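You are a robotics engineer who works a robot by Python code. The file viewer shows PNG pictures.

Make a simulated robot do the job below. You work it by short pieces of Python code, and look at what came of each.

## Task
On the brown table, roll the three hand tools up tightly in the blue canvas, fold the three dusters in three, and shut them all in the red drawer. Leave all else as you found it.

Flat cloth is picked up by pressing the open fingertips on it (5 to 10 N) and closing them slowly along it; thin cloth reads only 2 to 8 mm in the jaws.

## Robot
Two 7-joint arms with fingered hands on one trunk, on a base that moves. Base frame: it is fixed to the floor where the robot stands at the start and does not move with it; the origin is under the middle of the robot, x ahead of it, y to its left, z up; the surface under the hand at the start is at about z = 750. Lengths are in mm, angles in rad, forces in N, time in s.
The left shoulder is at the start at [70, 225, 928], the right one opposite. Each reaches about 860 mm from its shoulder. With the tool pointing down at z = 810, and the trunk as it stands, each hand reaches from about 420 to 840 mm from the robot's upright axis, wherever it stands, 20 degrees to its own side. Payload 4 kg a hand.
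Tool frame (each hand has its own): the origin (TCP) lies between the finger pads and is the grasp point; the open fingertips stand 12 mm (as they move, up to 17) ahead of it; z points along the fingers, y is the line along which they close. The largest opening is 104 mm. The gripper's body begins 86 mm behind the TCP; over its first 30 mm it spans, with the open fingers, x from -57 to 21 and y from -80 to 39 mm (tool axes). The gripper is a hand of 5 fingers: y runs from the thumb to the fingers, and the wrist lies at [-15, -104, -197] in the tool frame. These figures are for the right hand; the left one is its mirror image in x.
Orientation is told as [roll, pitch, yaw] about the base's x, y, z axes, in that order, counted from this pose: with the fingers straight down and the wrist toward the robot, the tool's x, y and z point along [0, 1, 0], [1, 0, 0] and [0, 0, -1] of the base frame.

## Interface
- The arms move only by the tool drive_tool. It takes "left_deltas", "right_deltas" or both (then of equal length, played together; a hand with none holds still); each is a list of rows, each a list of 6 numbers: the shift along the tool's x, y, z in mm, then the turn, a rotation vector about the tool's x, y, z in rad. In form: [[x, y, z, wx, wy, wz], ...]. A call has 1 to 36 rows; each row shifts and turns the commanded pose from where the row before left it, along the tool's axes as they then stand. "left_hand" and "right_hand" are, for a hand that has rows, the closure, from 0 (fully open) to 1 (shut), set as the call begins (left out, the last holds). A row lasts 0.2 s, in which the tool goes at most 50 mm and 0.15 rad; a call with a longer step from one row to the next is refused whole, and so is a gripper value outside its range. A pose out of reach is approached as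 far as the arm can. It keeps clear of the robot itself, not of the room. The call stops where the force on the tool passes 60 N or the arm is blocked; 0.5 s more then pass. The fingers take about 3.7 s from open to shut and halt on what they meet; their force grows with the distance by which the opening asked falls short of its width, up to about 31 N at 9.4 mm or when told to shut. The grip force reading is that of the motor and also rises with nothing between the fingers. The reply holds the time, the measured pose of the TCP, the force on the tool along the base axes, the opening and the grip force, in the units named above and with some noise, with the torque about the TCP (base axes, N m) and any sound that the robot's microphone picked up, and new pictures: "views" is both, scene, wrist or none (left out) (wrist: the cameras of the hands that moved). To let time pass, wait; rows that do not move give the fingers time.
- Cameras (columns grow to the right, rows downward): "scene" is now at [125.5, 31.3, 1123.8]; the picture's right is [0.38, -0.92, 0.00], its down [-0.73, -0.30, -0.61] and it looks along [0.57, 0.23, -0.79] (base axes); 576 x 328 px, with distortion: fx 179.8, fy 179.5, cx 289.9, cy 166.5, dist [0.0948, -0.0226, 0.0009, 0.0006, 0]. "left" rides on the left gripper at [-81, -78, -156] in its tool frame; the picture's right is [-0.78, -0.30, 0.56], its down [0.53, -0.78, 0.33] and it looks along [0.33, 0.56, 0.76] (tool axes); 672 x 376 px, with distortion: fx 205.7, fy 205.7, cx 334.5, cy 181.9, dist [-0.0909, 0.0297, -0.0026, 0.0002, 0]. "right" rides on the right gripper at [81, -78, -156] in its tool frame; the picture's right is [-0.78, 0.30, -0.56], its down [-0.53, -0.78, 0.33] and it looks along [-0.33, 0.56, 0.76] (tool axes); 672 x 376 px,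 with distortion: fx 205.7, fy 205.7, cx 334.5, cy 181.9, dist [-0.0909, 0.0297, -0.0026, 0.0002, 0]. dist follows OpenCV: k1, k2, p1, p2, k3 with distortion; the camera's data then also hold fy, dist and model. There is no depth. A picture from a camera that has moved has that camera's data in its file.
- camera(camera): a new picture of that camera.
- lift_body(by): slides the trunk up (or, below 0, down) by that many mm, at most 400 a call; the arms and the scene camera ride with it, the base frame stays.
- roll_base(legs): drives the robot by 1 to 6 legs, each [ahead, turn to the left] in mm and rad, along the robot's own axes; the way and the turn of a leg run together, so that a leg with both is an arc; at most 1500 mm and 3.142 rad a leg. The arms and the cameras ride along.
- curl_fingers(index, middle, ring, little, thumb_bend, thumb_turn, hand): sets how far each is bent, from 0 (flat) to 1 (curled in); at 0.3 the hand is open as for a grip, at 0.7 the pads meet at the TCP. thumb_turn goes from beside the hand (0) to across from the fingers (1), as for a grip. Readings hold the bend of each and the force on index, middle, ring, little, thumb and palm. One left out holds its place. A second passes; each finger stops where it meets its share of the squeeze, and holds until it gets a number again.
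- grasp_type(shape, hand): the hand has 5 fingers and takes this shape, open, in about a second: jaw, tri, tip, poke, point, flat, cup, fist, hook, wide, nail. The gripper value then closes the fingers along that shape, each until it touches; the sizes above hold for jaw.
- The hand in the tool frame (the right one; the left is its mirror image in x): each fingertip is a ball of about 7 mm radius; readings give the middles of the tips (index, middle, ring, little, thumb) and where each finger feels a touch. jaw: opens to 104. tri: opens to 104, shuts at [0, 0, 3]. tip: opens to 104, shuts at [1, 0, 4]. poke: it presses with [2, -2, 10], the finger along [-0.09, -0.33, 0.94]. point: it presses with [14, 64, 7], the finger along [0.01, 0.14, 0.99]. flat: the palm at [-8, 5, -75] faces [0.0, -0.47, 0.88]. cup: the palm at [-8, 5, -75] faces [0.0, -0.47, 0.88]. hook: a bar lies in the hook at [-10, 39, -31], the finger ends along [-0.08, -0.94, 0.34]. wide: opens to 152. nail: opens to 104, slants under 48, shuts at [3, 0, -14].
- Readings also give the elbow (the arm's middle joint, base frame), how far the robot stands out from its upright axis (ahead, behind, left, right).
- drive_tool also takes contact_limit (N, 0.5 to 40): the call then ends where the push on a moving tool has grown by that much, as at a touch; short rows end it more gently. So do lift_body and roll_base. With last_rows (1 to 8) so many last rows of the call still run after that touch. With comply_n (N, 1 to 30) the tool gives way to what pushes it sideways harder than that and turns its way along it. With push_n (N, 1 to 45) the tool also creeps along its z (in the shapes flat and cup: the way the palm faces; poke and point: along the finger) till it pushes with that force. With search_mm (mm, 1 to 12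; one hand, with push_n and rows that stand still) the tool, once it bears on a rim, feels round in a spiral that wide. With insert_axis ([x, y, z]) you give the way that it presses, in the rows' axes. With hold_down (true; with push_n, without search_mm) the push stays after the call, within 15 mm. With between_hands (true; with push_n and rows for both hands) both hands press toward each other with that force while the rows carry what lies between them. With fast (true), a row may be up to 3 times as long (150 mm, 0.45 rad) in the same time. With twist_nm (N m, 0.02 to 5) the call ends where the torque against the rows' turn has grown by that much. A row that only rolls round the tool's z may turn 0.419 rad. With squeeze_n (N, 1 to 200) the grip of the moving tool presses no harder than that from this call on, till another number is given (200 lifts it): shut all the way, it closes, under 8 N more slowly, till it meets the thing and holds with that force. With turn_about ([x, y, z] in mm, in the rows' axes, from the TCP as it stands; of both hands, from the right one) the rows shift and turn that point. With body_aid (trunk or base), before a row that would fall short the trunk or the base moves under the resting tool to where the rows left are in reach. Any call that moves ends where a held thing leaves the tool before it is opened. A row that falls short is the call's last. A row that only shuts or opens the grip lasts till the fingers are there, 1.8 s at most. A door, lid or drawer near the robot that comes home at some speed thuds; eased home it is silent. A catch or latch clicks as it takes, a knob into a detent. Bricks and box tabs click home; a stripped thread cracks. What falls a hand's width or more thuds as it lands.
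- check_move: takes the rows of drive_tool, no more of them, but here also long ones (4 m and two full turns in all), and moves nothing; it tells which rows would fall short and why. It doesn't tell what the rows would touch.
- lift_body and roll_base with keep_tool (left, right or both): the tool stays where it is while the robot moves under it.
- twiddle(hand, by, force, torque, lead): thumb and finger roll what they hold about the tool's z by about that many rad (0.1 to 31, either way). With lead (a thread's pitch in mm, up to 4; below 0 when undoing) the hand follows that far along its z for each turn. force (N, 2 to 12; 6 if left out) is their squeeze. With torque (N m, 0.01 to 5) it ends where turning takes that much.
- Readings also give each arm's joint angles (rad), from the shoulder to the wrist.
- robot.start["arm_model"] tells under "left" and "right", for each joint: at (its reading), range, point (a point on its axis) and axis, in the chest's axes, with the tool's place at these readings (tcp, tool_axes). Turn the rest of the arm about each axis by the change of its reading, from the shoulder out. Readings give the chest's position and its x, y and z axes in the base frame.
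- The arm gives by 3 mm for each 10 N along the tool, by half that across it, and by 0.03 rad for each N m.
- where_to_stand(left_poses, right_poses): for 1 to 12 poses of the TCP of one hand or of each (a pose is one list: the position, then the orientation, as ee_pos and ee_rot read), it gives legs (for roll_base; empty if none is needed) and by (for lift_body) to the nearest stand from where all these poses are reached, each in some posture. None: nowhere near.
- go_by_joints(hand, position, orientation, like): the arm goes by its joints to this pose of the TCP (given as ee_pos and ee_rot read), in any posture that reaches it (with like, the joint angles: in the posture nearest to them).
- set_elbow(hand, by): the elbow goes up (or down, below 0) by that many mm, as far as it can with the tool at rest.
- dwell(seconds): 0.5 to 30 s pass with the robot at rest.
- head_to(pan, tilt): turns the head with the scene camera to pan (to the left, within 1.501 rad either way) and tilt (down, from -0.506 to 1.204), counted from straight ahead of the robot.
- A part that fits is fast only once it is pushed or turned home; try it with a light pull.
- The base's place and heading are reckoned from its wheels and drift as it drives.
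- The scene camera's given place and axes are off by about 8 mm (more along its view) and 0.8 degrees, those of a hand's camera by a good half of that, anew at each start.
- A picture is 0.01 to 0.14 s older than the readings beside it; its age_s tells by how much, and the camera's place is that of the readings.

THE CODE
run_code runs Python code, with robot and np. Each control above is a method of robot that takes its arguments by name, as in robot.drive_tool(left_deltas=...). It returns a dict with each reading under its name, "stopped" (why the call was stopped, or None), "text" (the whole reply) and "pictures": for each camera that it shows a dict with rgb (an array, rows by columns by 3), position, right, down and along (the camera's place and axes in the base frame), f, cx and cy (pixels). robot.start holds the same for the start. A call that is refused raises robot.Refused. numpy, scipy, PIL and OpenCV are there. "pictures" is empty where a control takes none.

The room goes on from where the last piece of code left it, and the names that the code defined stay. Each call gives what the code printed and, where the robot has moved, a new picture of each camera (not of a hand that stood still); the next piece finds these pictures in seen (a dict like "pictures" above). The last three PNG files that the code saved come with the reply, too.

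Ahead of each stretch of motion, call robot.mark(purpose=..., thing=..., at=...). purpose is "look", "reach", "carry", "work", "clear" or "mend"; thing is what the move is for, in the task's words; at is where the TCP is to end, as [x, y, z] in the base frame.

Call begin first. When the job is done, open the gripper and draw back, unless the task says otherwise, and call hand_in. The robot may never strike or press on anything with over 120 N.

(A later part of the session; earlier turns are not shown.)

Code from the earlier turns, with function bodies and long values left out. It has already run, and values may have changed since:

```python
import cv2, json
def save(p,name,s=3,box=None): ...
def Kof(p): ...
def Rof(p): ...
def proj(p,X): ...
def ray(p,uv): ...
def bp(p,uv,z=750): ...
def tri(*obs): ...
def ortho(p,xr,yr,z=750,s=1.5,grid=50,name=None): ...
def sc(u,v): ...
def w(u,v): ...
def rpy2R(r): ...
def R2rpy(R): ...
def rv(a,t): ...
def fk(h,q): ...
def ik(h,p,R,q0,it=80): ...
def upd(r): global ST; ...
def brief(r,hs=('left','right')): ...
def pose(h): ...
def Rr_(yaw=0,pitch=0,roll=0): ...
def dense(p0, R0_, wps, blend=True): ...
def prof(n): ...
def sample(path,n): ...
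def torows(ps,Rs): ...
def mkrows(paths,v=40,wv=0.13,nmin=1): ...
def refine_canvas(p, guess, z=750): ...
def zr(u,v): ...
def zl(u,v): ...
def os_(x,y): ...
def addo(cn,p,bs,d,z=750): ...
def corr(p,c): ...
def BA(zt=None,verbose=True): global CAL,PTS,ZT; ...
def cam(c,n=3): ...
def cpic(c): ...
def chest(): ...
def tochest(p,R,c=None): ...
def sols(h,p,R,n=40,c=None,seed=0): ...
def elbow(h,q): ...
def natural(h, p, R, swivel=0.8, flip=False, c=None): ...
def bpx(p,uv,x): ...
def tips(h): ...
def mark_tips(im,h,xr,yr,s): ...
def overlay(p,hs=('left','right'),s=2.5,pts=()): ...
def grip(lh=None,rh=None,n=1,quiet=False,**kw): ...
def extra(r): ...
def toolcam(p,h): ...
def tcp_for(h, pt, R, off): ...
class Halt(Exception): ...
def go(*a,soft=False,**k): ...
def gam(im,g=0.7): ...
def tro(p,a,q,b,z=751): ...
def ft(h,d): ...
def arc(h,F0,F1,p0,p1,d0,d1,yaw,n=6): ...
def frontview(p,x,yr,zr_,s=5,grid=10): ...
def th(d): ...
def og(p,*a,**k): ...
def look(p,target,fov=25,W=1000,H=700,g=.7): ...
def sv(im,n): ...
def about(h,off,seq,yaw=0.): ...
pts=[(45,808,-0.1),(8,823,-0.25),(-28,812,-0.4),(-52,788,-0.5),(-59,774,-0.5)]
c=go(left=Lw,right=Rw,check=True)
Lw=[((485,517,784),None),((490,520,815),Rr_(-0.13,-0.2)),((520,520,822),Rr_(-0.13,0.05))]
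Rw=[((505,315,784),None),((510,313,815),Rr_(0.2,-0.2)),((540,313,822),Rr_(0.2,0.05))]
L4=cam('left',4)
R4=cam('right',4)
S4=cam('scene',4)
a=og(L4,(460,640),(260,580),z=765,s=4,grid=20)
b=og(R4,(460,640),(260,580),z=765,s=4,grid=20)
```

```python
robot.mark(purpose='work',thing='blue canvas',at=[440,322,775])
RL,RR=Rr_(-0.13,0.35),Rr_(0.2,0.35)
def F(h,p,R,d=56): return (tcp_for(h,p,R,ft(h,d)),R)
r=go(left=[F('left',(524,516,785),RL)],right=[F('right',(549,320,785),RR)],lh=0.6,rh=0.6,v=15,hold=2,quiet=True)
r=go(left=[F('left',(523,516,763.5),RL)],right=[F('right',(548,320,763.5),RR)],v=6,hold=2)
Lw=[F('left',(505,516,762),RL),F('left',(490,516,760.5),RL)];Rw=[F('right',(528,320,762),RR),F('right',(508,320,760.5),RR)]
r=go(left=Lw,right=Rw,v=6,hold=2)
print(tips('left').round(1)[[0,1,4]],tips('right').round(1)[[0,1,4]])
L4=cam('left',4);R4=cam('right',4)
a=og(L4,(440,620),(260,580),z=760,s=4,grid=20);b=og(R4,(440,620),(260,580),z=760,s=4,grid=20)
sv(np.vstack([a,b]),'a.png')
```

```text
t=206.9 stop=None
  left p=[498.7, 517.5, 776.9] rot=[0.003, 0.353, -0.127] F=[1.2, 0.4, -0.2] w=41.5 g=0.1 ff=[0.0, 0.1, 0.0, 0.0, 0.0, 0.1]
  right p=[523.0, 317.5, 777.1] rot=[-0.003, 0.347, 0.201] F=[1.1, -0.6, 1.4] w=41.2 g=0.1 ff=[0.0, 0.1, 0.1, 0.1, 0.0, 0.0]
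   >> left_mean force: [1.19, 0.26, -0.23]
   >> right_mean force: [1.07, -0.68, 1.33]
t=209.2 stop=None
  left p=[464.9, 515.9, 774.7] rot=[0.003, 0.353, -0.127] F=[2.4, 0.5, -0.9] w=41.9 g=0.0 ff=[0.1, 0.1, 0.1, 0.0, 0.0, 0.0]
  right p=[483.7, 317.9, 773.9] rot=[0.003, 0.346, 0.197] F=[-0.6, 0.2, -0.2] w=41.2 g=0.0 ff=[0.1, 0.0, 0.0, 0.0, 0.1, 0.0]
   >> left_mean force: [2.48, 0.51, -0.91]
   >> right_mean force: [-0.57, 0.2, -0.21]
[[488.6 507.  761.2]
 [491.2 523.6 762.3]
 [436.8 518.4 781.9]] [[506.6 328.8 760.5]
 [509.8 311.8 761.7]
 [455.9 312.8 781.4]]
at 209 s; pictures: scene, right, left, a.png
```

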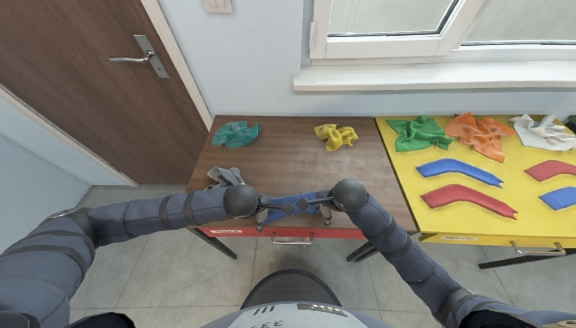

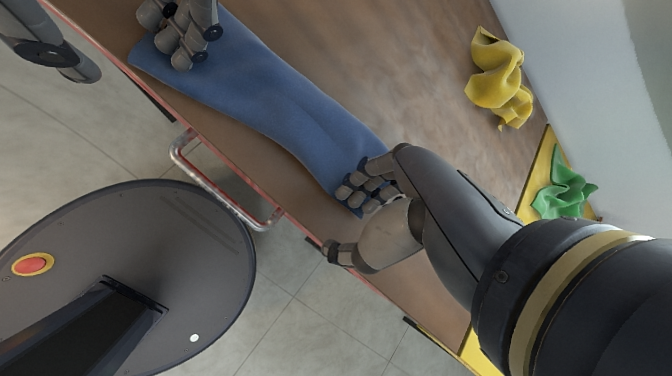

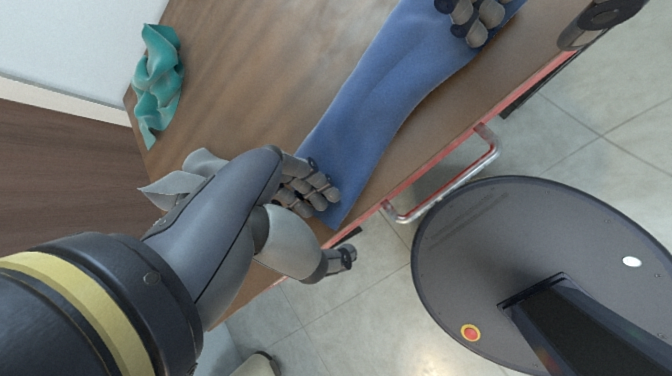

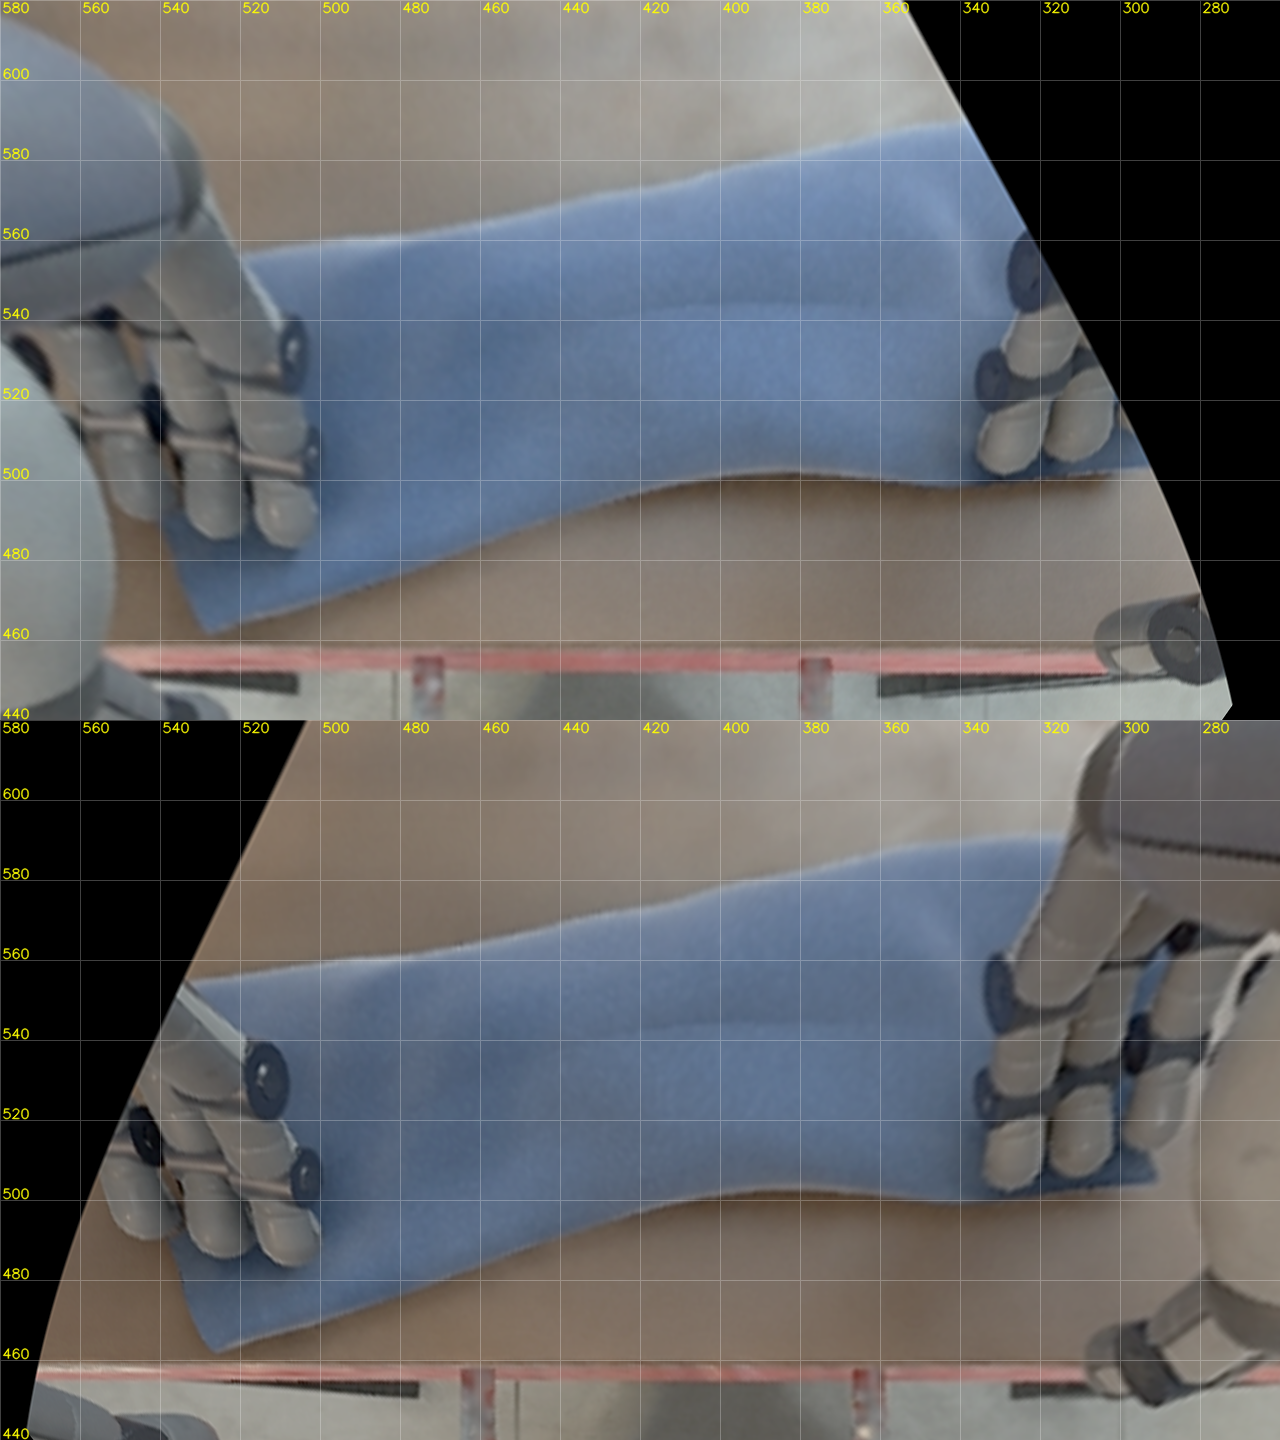

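```python
r=go(right=[F('right',(512,322,770),RR),F('right',(535,324,772),RR),F('right',(536,324,761),RR)],v=12,quiet=True)
r=upd(robot.drive_tool(left_deltas=[[0.]*6]*4,right_deltas=[[0.]*6]*4,push_n=3));brief(r)
print(tips('left').round(1)[[0,1,4]],tips('right').round(1)[[0,1,4]])
pl,pr=pose('left')[0],pose('right')[0]
r=go(left=[(pl+[-22,0,0],None)],right=[(pr+[-58,-4,-2],None)],v=6,push_n=3)
print(tips('left').round(1)[[0,1,4]],tips('right').round(1)[[0,1,4]])
L4=cam('left',4);R4=cam('right',4)
a=og(L4,(420,620),(260,580),z=756,s=3.5,grid=20);b=og(R4,(420,620),(260,580),z=756,s=3.5,grid=20)
sv(np.vstack([a,b]),'a.png')
```

```text
t=212.1 stop=None
  left p=[463.3, 516.6, 771.8] rot=[0.003, 0.351, -0.127] F=[2.1, -0.2, 1.6] w=41.9 g=0.0 ff=[0.1, 0.0, 0.1, 0.0, 0.0, 0.0]
  right p=[509.6, 321.8, 770.6] rot=[0.007, 0.346, 0.204] F=[-0.9, 0.2, 3.4] w=41.2 g=0.1 ff=[0.0, 0.0, 0.0, 0.0, 0.1, 0.0]
[[487.1 507.7 758.4]
 [489.6 524.3 759.5]
 [435.2 519.1 778.9]] [[531.9 332.7 757.9]
 [535.7 315.9 758.3]
 [481.9 316.5 778.1]]
t=215.0 stop=None
  left p=[442.2, 516.2, 771.4] rot=[0.004, 0.349, -0.127] F=[1.5, 0.6, 0.4] w=41.9 g=0.0 ff=[0.0, 0.1, 0.0, 0.0, 0.0, 0.1]
  right p=[452.3, 317.5, 771.2] rot=[0.0, 0.351, 0.201] F=[0.7, -0.4, 1.3] w=41.9 g=0.1 ff=[0.0, 0.1, 0.0, 0.0, 0.0, 0.0]
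[[465.2 507.6 758.2]
 [468.5 523.9 759.1]
 [414.1 518.7 778.5]] [[475.7 328.2 757.9]
 [478.4 311.5 758.9]
 [424.6 312.3 778.9]]
at 215 s; pictures: scene, right, left, a.png
```

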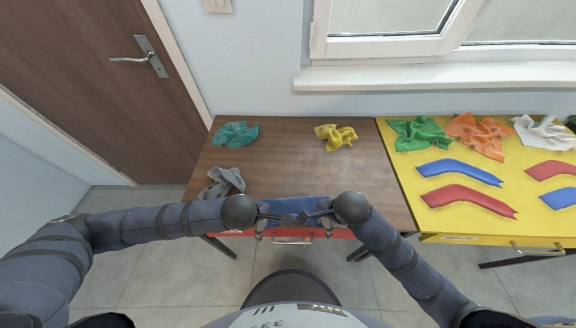

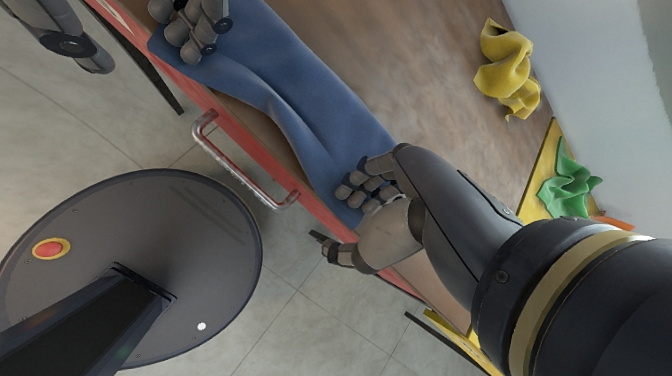

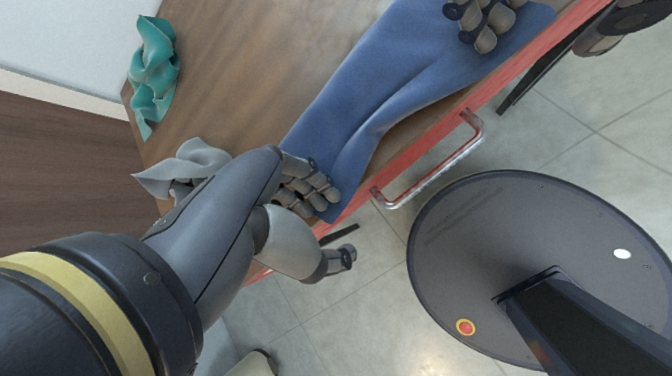

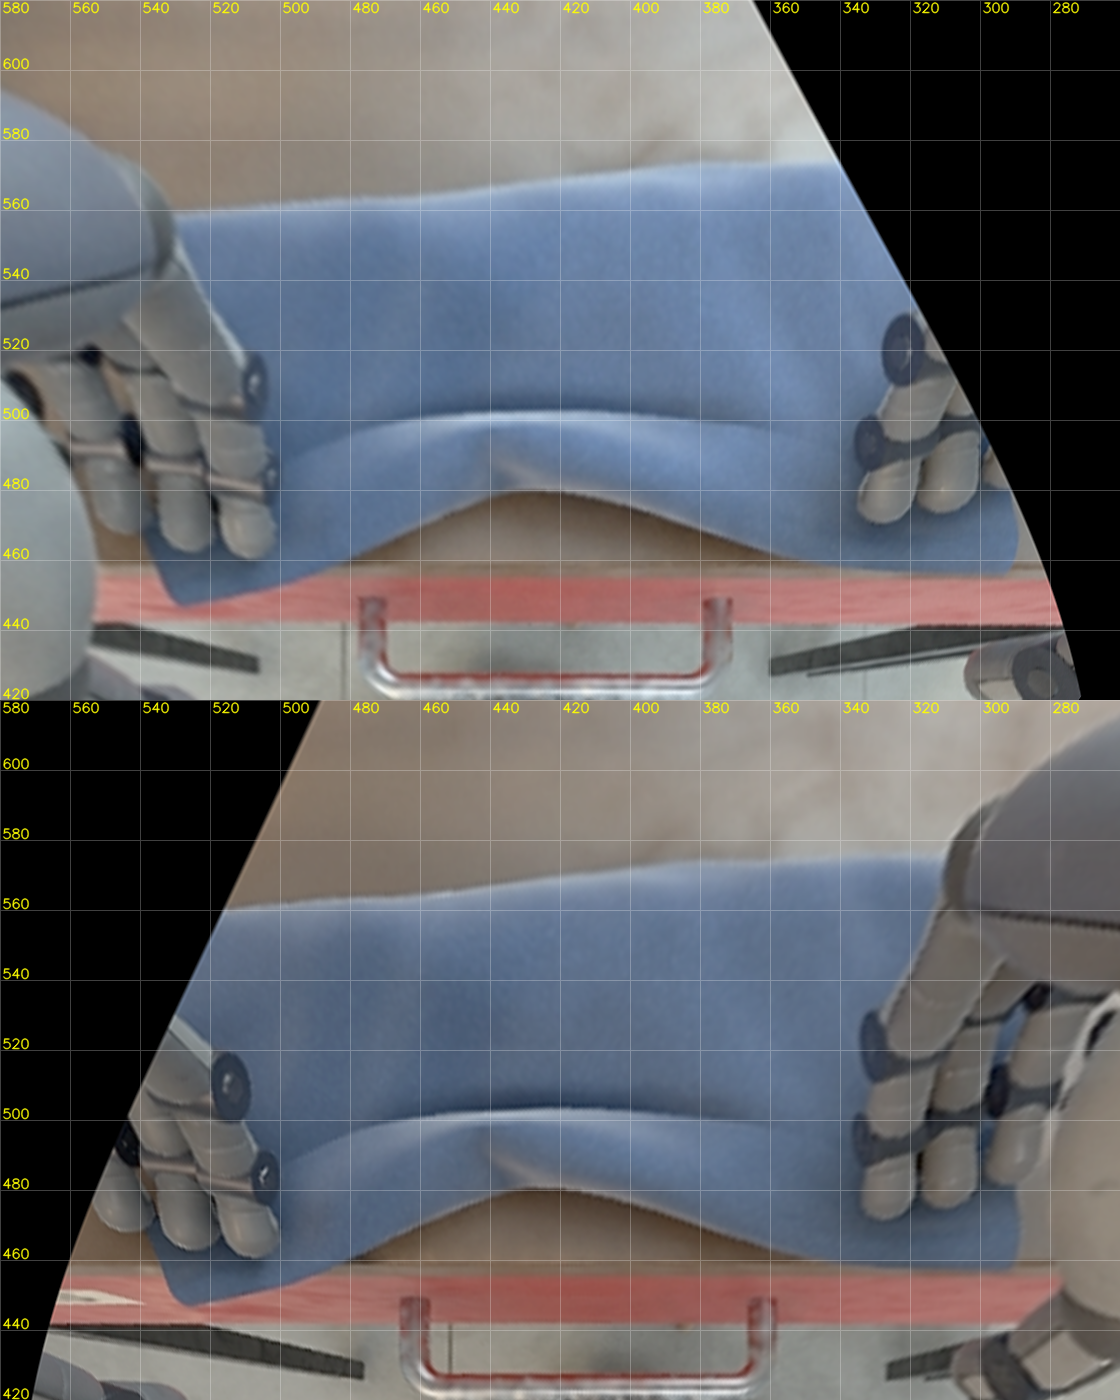

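```python
Lw=[F('left',(459,516,758.3),RL),F('left',(454,516,756.8),RL),F('left',(444,516,755),RL)];Rw=[F('right',(461,319,758),RR),F('right',(454,319,756.8),RR),F('right',(444,319,755),RR)]
r=go(left=Lw,right=Rw,v=5,quiet=True)
r=go(left=[F('left',(436,516,765),RL),F('left',(440,518,795),Rr_(-0.13,0.1))],right=[F('right',(436,319,765),RR),F('right',(440,317,795),Rr_(0.2,0.1))],v=15,soft=True)
L4=cam('left',4);R4=cam('right',4)
a=og(L4,(420,620),(260,580),z=756,s=3.5,grid=20);b=og(R4,(420,620),(260,580),z=756,s=3.5,grid=20)
sv(np.vstack([a,b]),'a.png')
```

```text
t=218.6 stop=None
  left p=[412.4, 518.6, 801.9] rot=[0.0, 0.148, -0.127] F=[0.8, 0.4, -0.6] w=41.9 g=0.1 ff=[0.0, 0.1, 0.0, 0.0, 0.0, 0.0]
  right p=[411.8, 315.1, 798.0] rot=[0.0, 0.171, 0.196] F=[-0.3, -1.6, -2.2] w=41.9 g=0.0 ff=[0.0, 0.1, 0.0, 0.0, 0.1, 0.1]
   >> right hand out of reach, approached as far as the arm can: row 3 (row 3: joint 4 at its end (1 is at the shoulder); short by 3.0 mm and 0.035 rad)
at 219 s; pictures: scene, right, left, a.png
```

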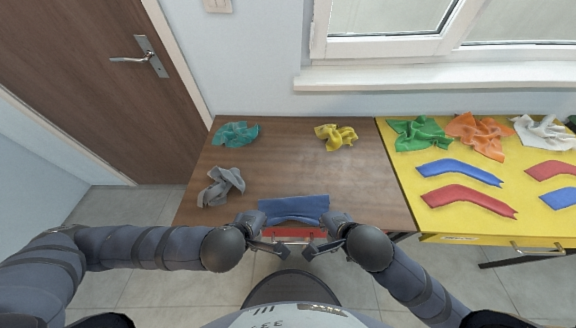

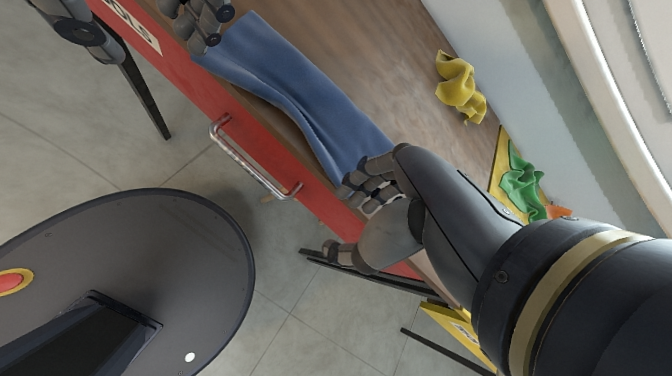

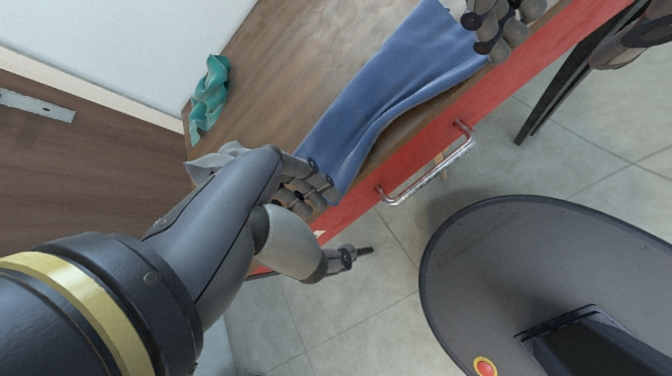

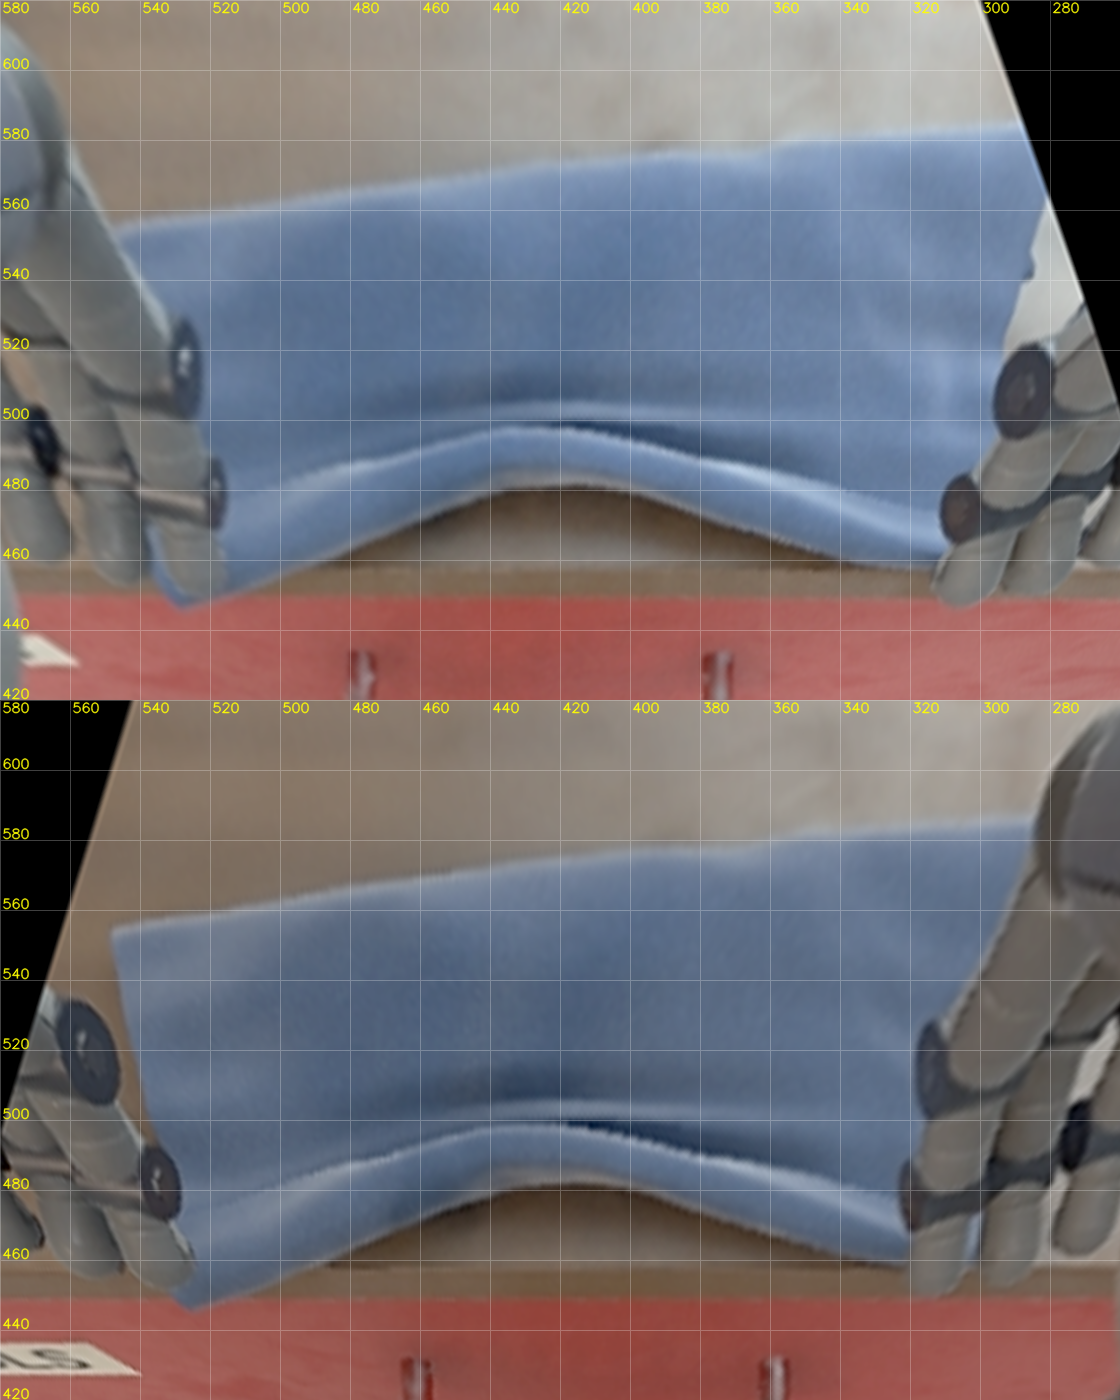

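```python
L4=cam('left',8);R4=cam('right',8);S4=cam('scene',8)
def enh(im,lo=2,hi=99.5):
    lab=cv2.cvtColor(im,cv2.COLOR_RGB2LAB);lab[...,0]=cv2.createCLAHE(3.0,(4,4)).apply(lab[...,0]);return cv2.cvtColor(lab,cv2.COLOR_LAB2RGB)
sv(enh(look(L4,(500,400,755),70,1400,700)),'a.png');sv(enh(look(R4,(500,440,755),70,1400,700)),'b.png');sv(enh(og(S4,(420,620),(260,580),z=756,s=3.5,grid=20)),'c.png')
```

```text
at 219 s; pictures: a.png, b.png, c.png
```

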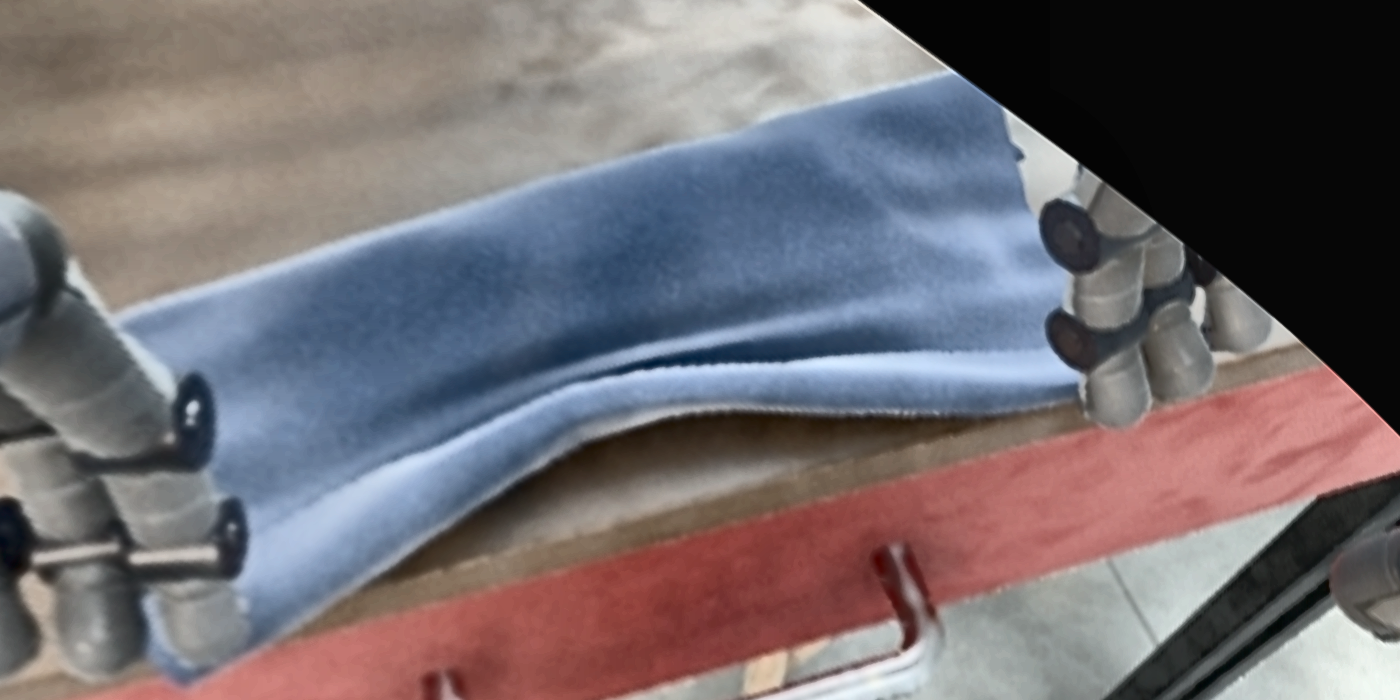

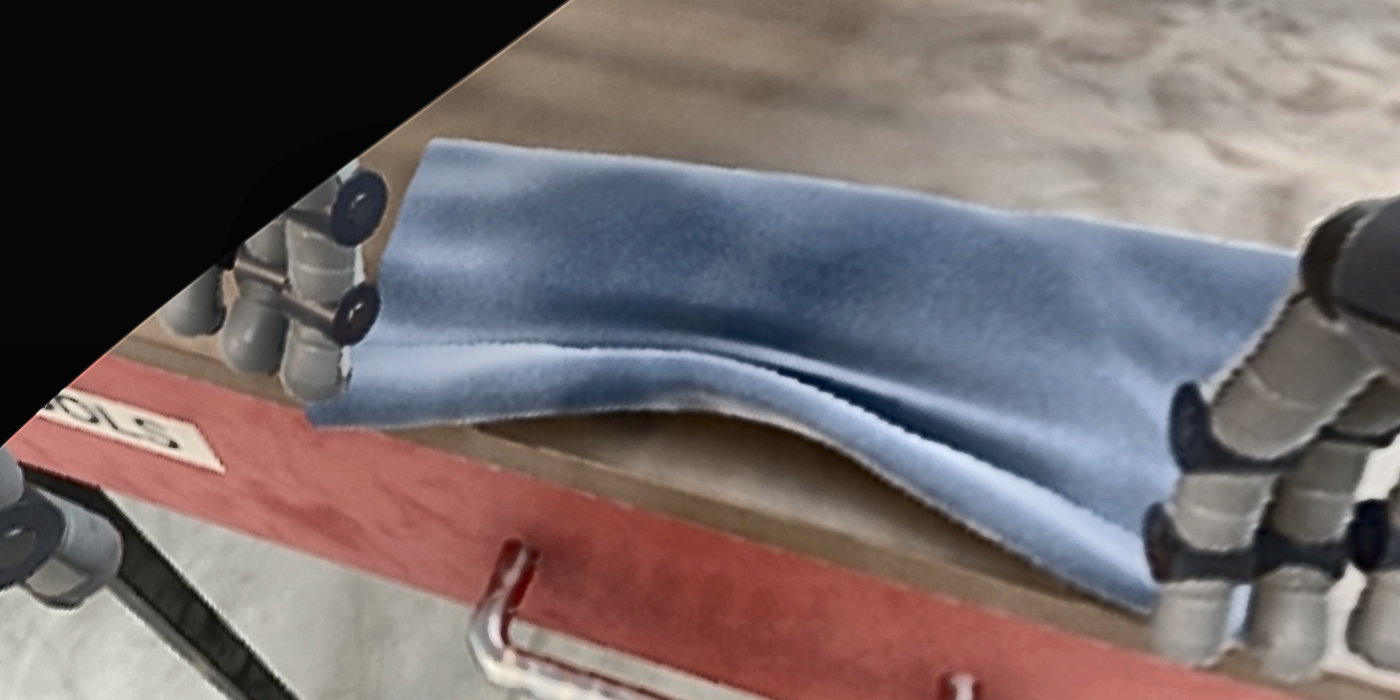

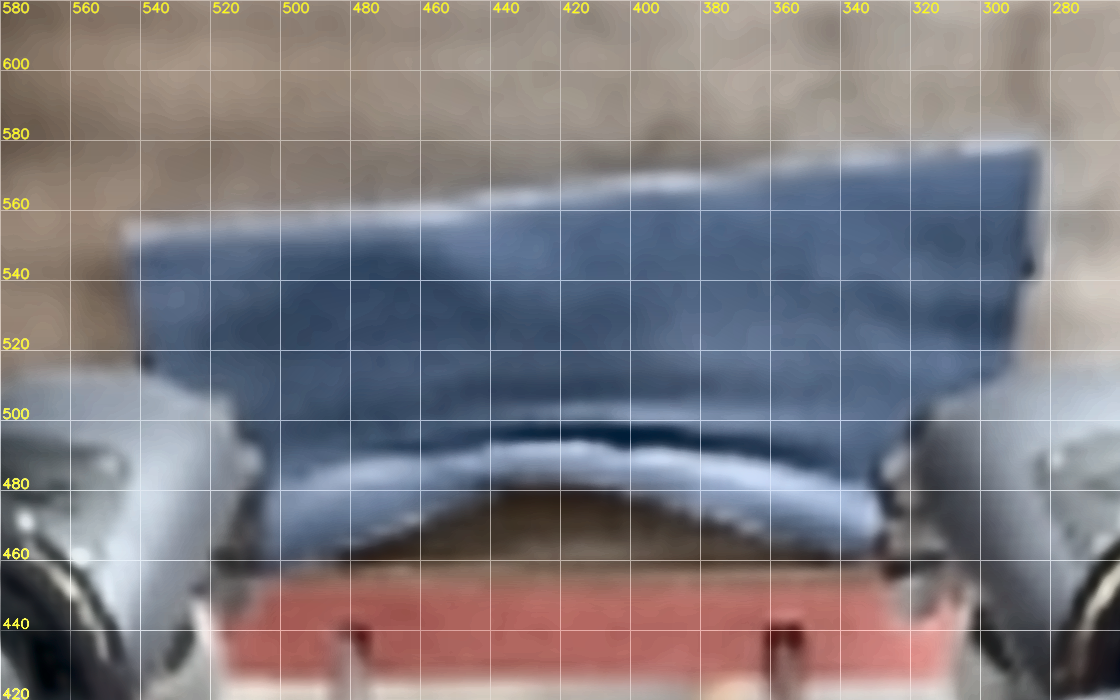

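```python
robot.mark(purpose='work',thing='blue canvas',at=[430,412,772])
r=upd(robot.roll_base(legs=[[-75,0]],keep_tool='both'));print(r['robot x, y, heading'])
RL=Rr_(0,0.3)
Rw=[((480,240,812),Rr_(0.7,-0.1)),((560,195,800),Rr_(1.25,-0.5))]
Lw=[F('left',(480,470,800),Rr_(-0.05,0.2)),F('left',(510,414,782),RL)]
c=go(left=Lw,right=Rw,check=True)
r=go(left=Lw,right=Rw,v=30,rh=0.8)
r=go(left=[F('left',(508,414,764),RL),F('left',(503,414,759),RL),F('left',(480,414,758.2),RL),F('left',(459,414,758.2),RL),F('left',(446,414,757),RL),F('left',(436,414,772),RL)],v=7)
L4=cam('left',5);R4=cam('right',5)
sv(enh(look(L4,(490,410,755),80,1400,800)),'a.png');sv(enh(look(R4,(510,340,760),40)),'b.png')
```

```text
[60.0, 411.9, 0.024]
12 rows: every row is in reach
left fingertips at the last pose, as now bent (base frame): [[511.0, 406.0, 782.0], [511.0, 423.0, 782.0], [512.0, 440.0, 786.0], [517.0, 455.0, 797.0], [457.0, 412.0, 800.0]]
right fingertips at the last pose, as now bent (base frame): [[563.0, 222.0, 810.0], [579.0, 216.0, 809.0], [595.0, 210.0, 813.0], [608.0, 201.0, 826.0], [553.0, 172.0, 783.0]]
t=223.5 stop=None
  left p=[485.8, 411.1, 794.0] rot=[0.0, 0.298, -0.002] F=[1.3, 0.7, -0.1] w=41.9 g=0.1 ff=[0.0, 0.1, 0.1, 0.0, 0.0, 0.1]
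  right p=[561.4, 194.7, 800.1] rot=[0.002, -0.504, 1.253] F=[-2.0, -2.7, -0.1] w=21.1 g=0.1 ff=[0.0, 0.0, 0.1, 0.1, 0.1, 0.0]
t=227.3 stop=None
  left p=[410.4, 411.7, 784.9] rot=[0.0, 0.307, 0.007] F=[1.7, -0.1, -1.1] w=41.5 g=0.1 ff=[0.0, 0.0, 0.0, 0.1, 0.1, 0.1]
at 228 s; pictures: scene, right, left, a.png, b.png
```

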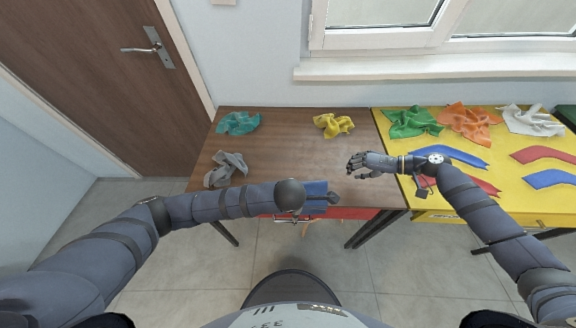

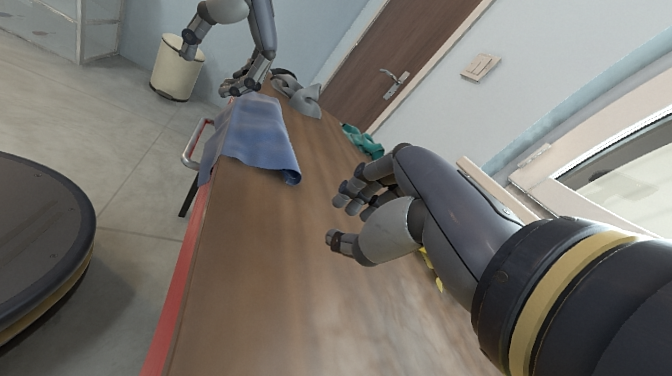

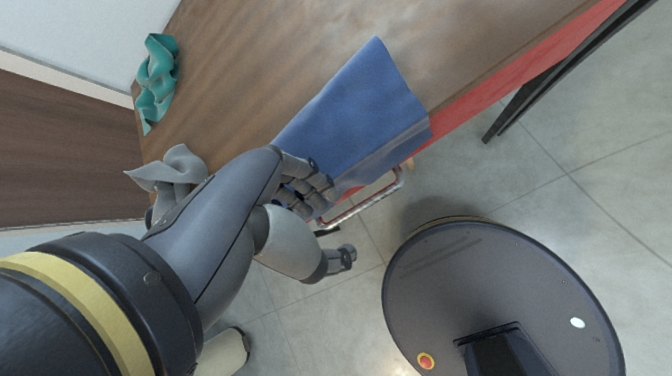

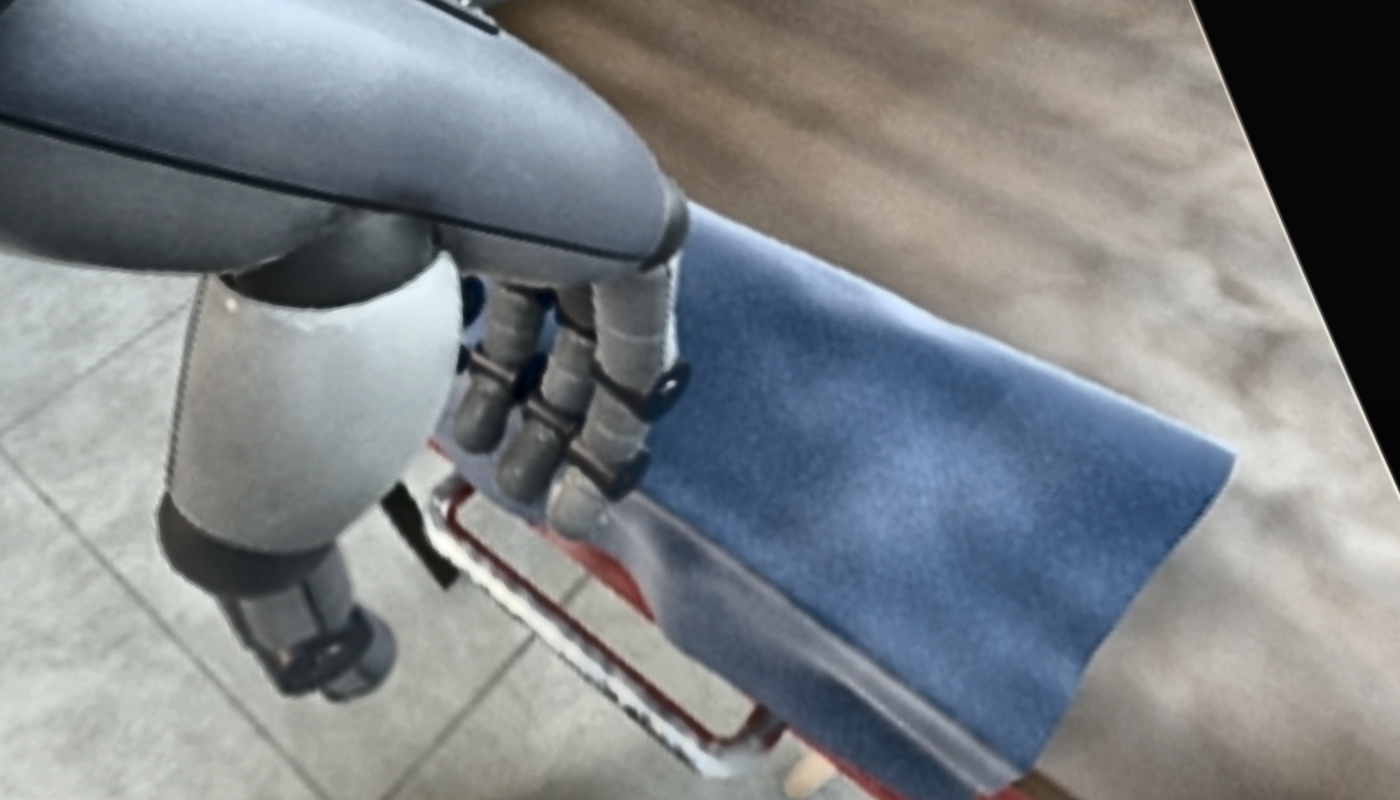

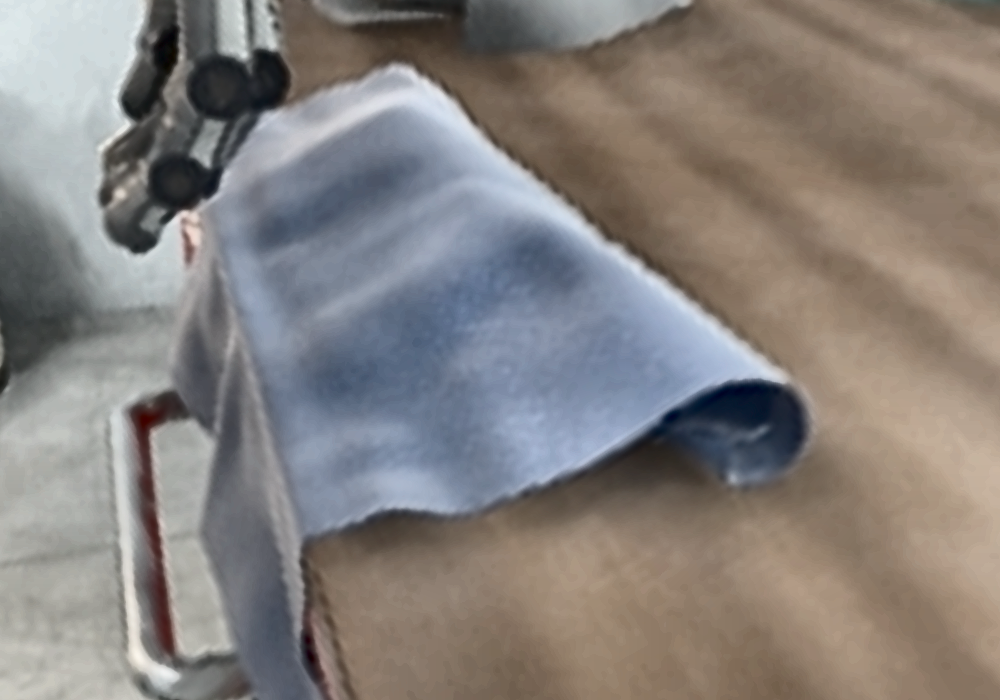

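```python
robot.mark(purpose='reach',thing='canvas roll',at=[445,402,716])
PF=-0.56
r=go(left=[((420,406,800),Rr_(0.03,0.0)),((440,402,795),Rr_(0.06,PF))],v=25)
r=upd(robot.grasp_type(shape='flat',hand='left'));print(tips('left').round(1))
L4=cam('left',5);R4=cam('right',5);S4=cam('scene',5)
sv(enh(look(R4,(520,340,790),55)),'b.png');sv(enh(look(L4,(520,400,770),70)),'a.png');sv(enh(og(S4,(420,620),(260,580),z=765,s=3,grid=20)),'c.png')
```

```text
t=229.9 stop=None
  left p=[439.3, 402.1, 794.9] rot=[-0.002, -0.562, 0.054] F=[-0.3, -1.0, 0.8] w=41.5 g=0.1 ff=[0.0, 0.0, 0.0, 0.1, 0.1, 0.0]
[[506.5 395.1 859.4]
 [516.1 417.8 857.7]
 [506.3 438.2 857.9]
 [480.3 458.5 860. ]
 [462.2 358.3 863.6]]
at 231 s; pictures: scene, left, b.png, a.png, c.png
```

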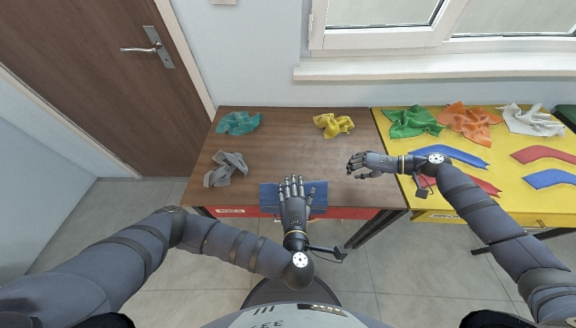

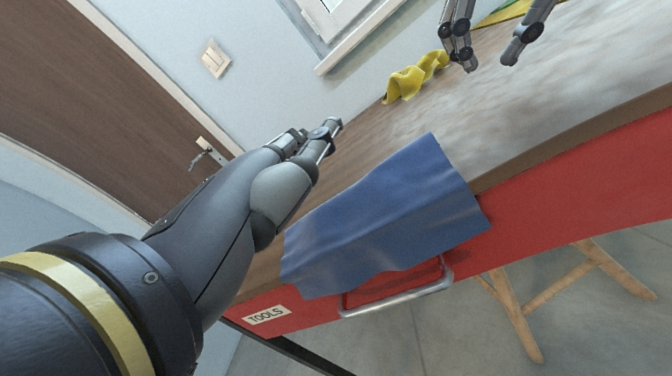

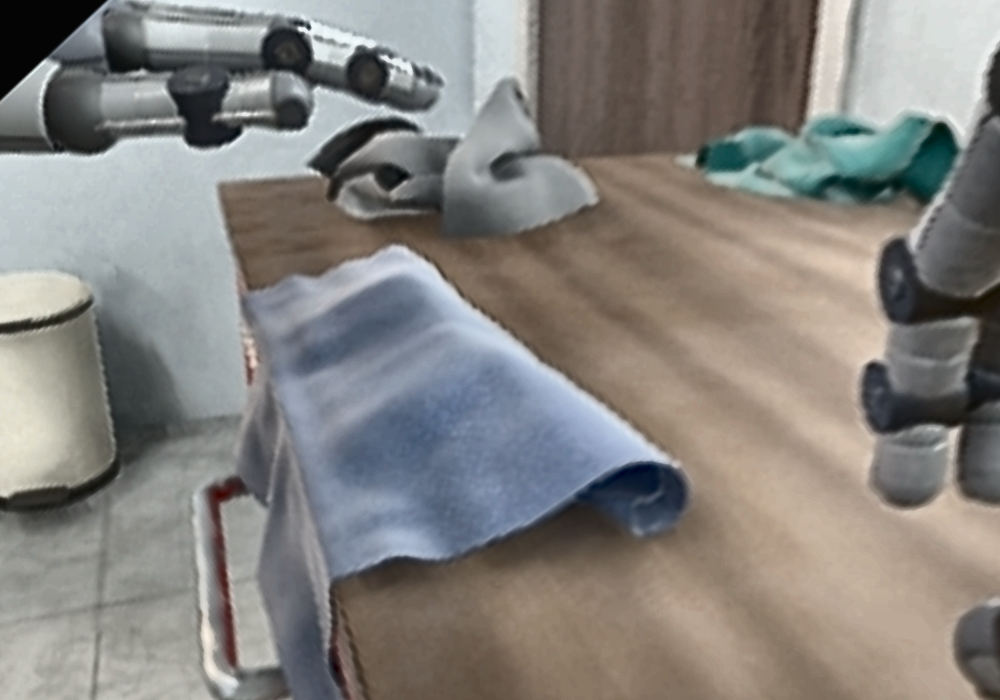

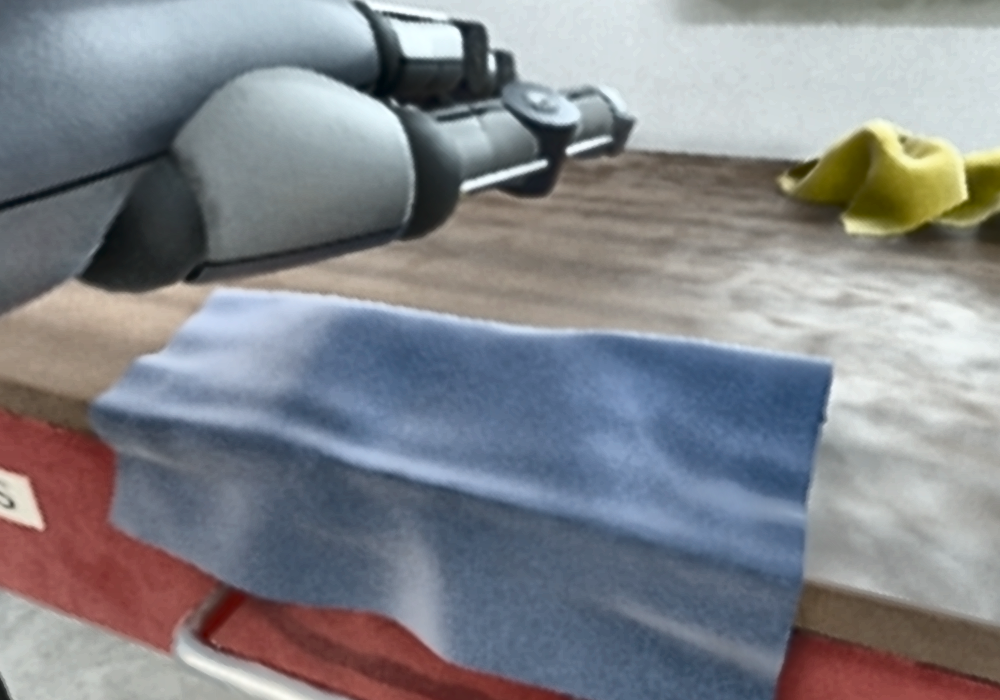

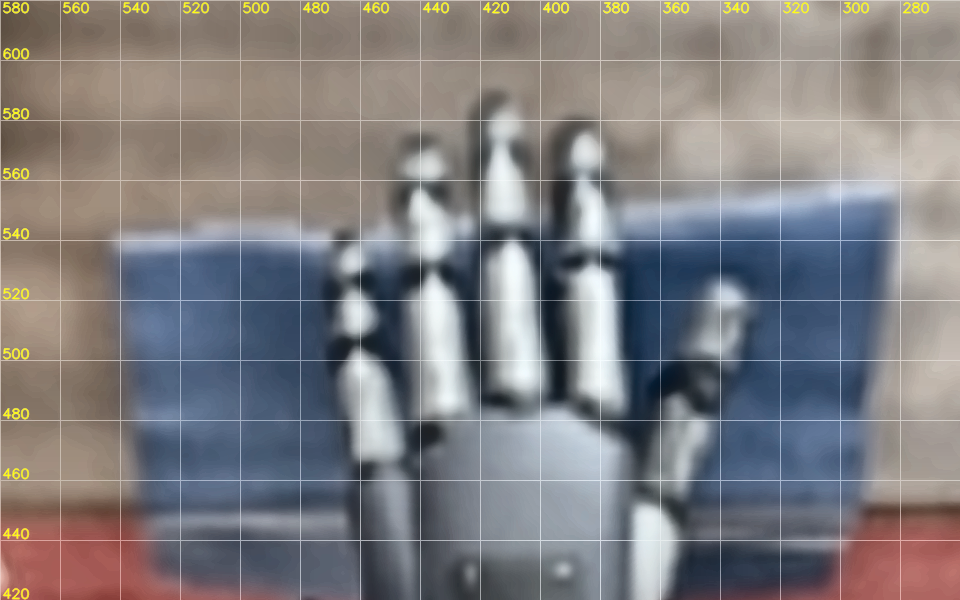

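```python
r=go(left=[((465,400,760),None),((472,400,728),None)],v=25,quiet=True)
r=go(left=[((472,400,708),None)],v=3,contact_limit=5)
print(tips('left').round(1))
robot.mark(purpose='work',thing='canvas roll',at=[542,404,712])
pl=pose('left')[0]
r=go(left=[(pl+[70,3.5,-2],None)],v=5,push_n=5)
print(tips('left').round(1))
L4=cam('left',3);R4=cam('right',4)
sv(enh(look(R4,(550,340,775),45)),'b.png');sv(enh(look(L4,(550,380,770),60)),'a.png')
```

```text
t=234.6 stop=None
  left p=[472.2, 400.0, 707.8] rot=[-0.002, -0.56, 0.054] F=[1.0, 0.3, 0.4] w=96.1 g=0.0 ff=[0.1, 0.1, 0.0, 0.0, 0.0, 0.0]
[[540.9 392.1 779.5]
 [550.1 414.3 780.7]
 [539.9 435.3 780. ]
 [515.1 457.8 778.9]
 [498.1 361.6 777.8]]
t=238.1 stop=None
  left p=[542.1, 403.4, 701.0] rot=[-0.005, -0.566, 0.056] F=[-1.4, 0.5, 3.8] w=96.1 g=0.0 ff=[0.0, 0.0, 0.1, 0.0, 0.1, 0.0]
[[610.8 395.2 773.5]
 [619.6 417.9 774.3]
 [609.3 438.8 773.5]
 [582.5 461.1 771.8]
 [566.8 363.3 772.4]]
at 239 s; pictures: scene, left, b.png, a.png
```

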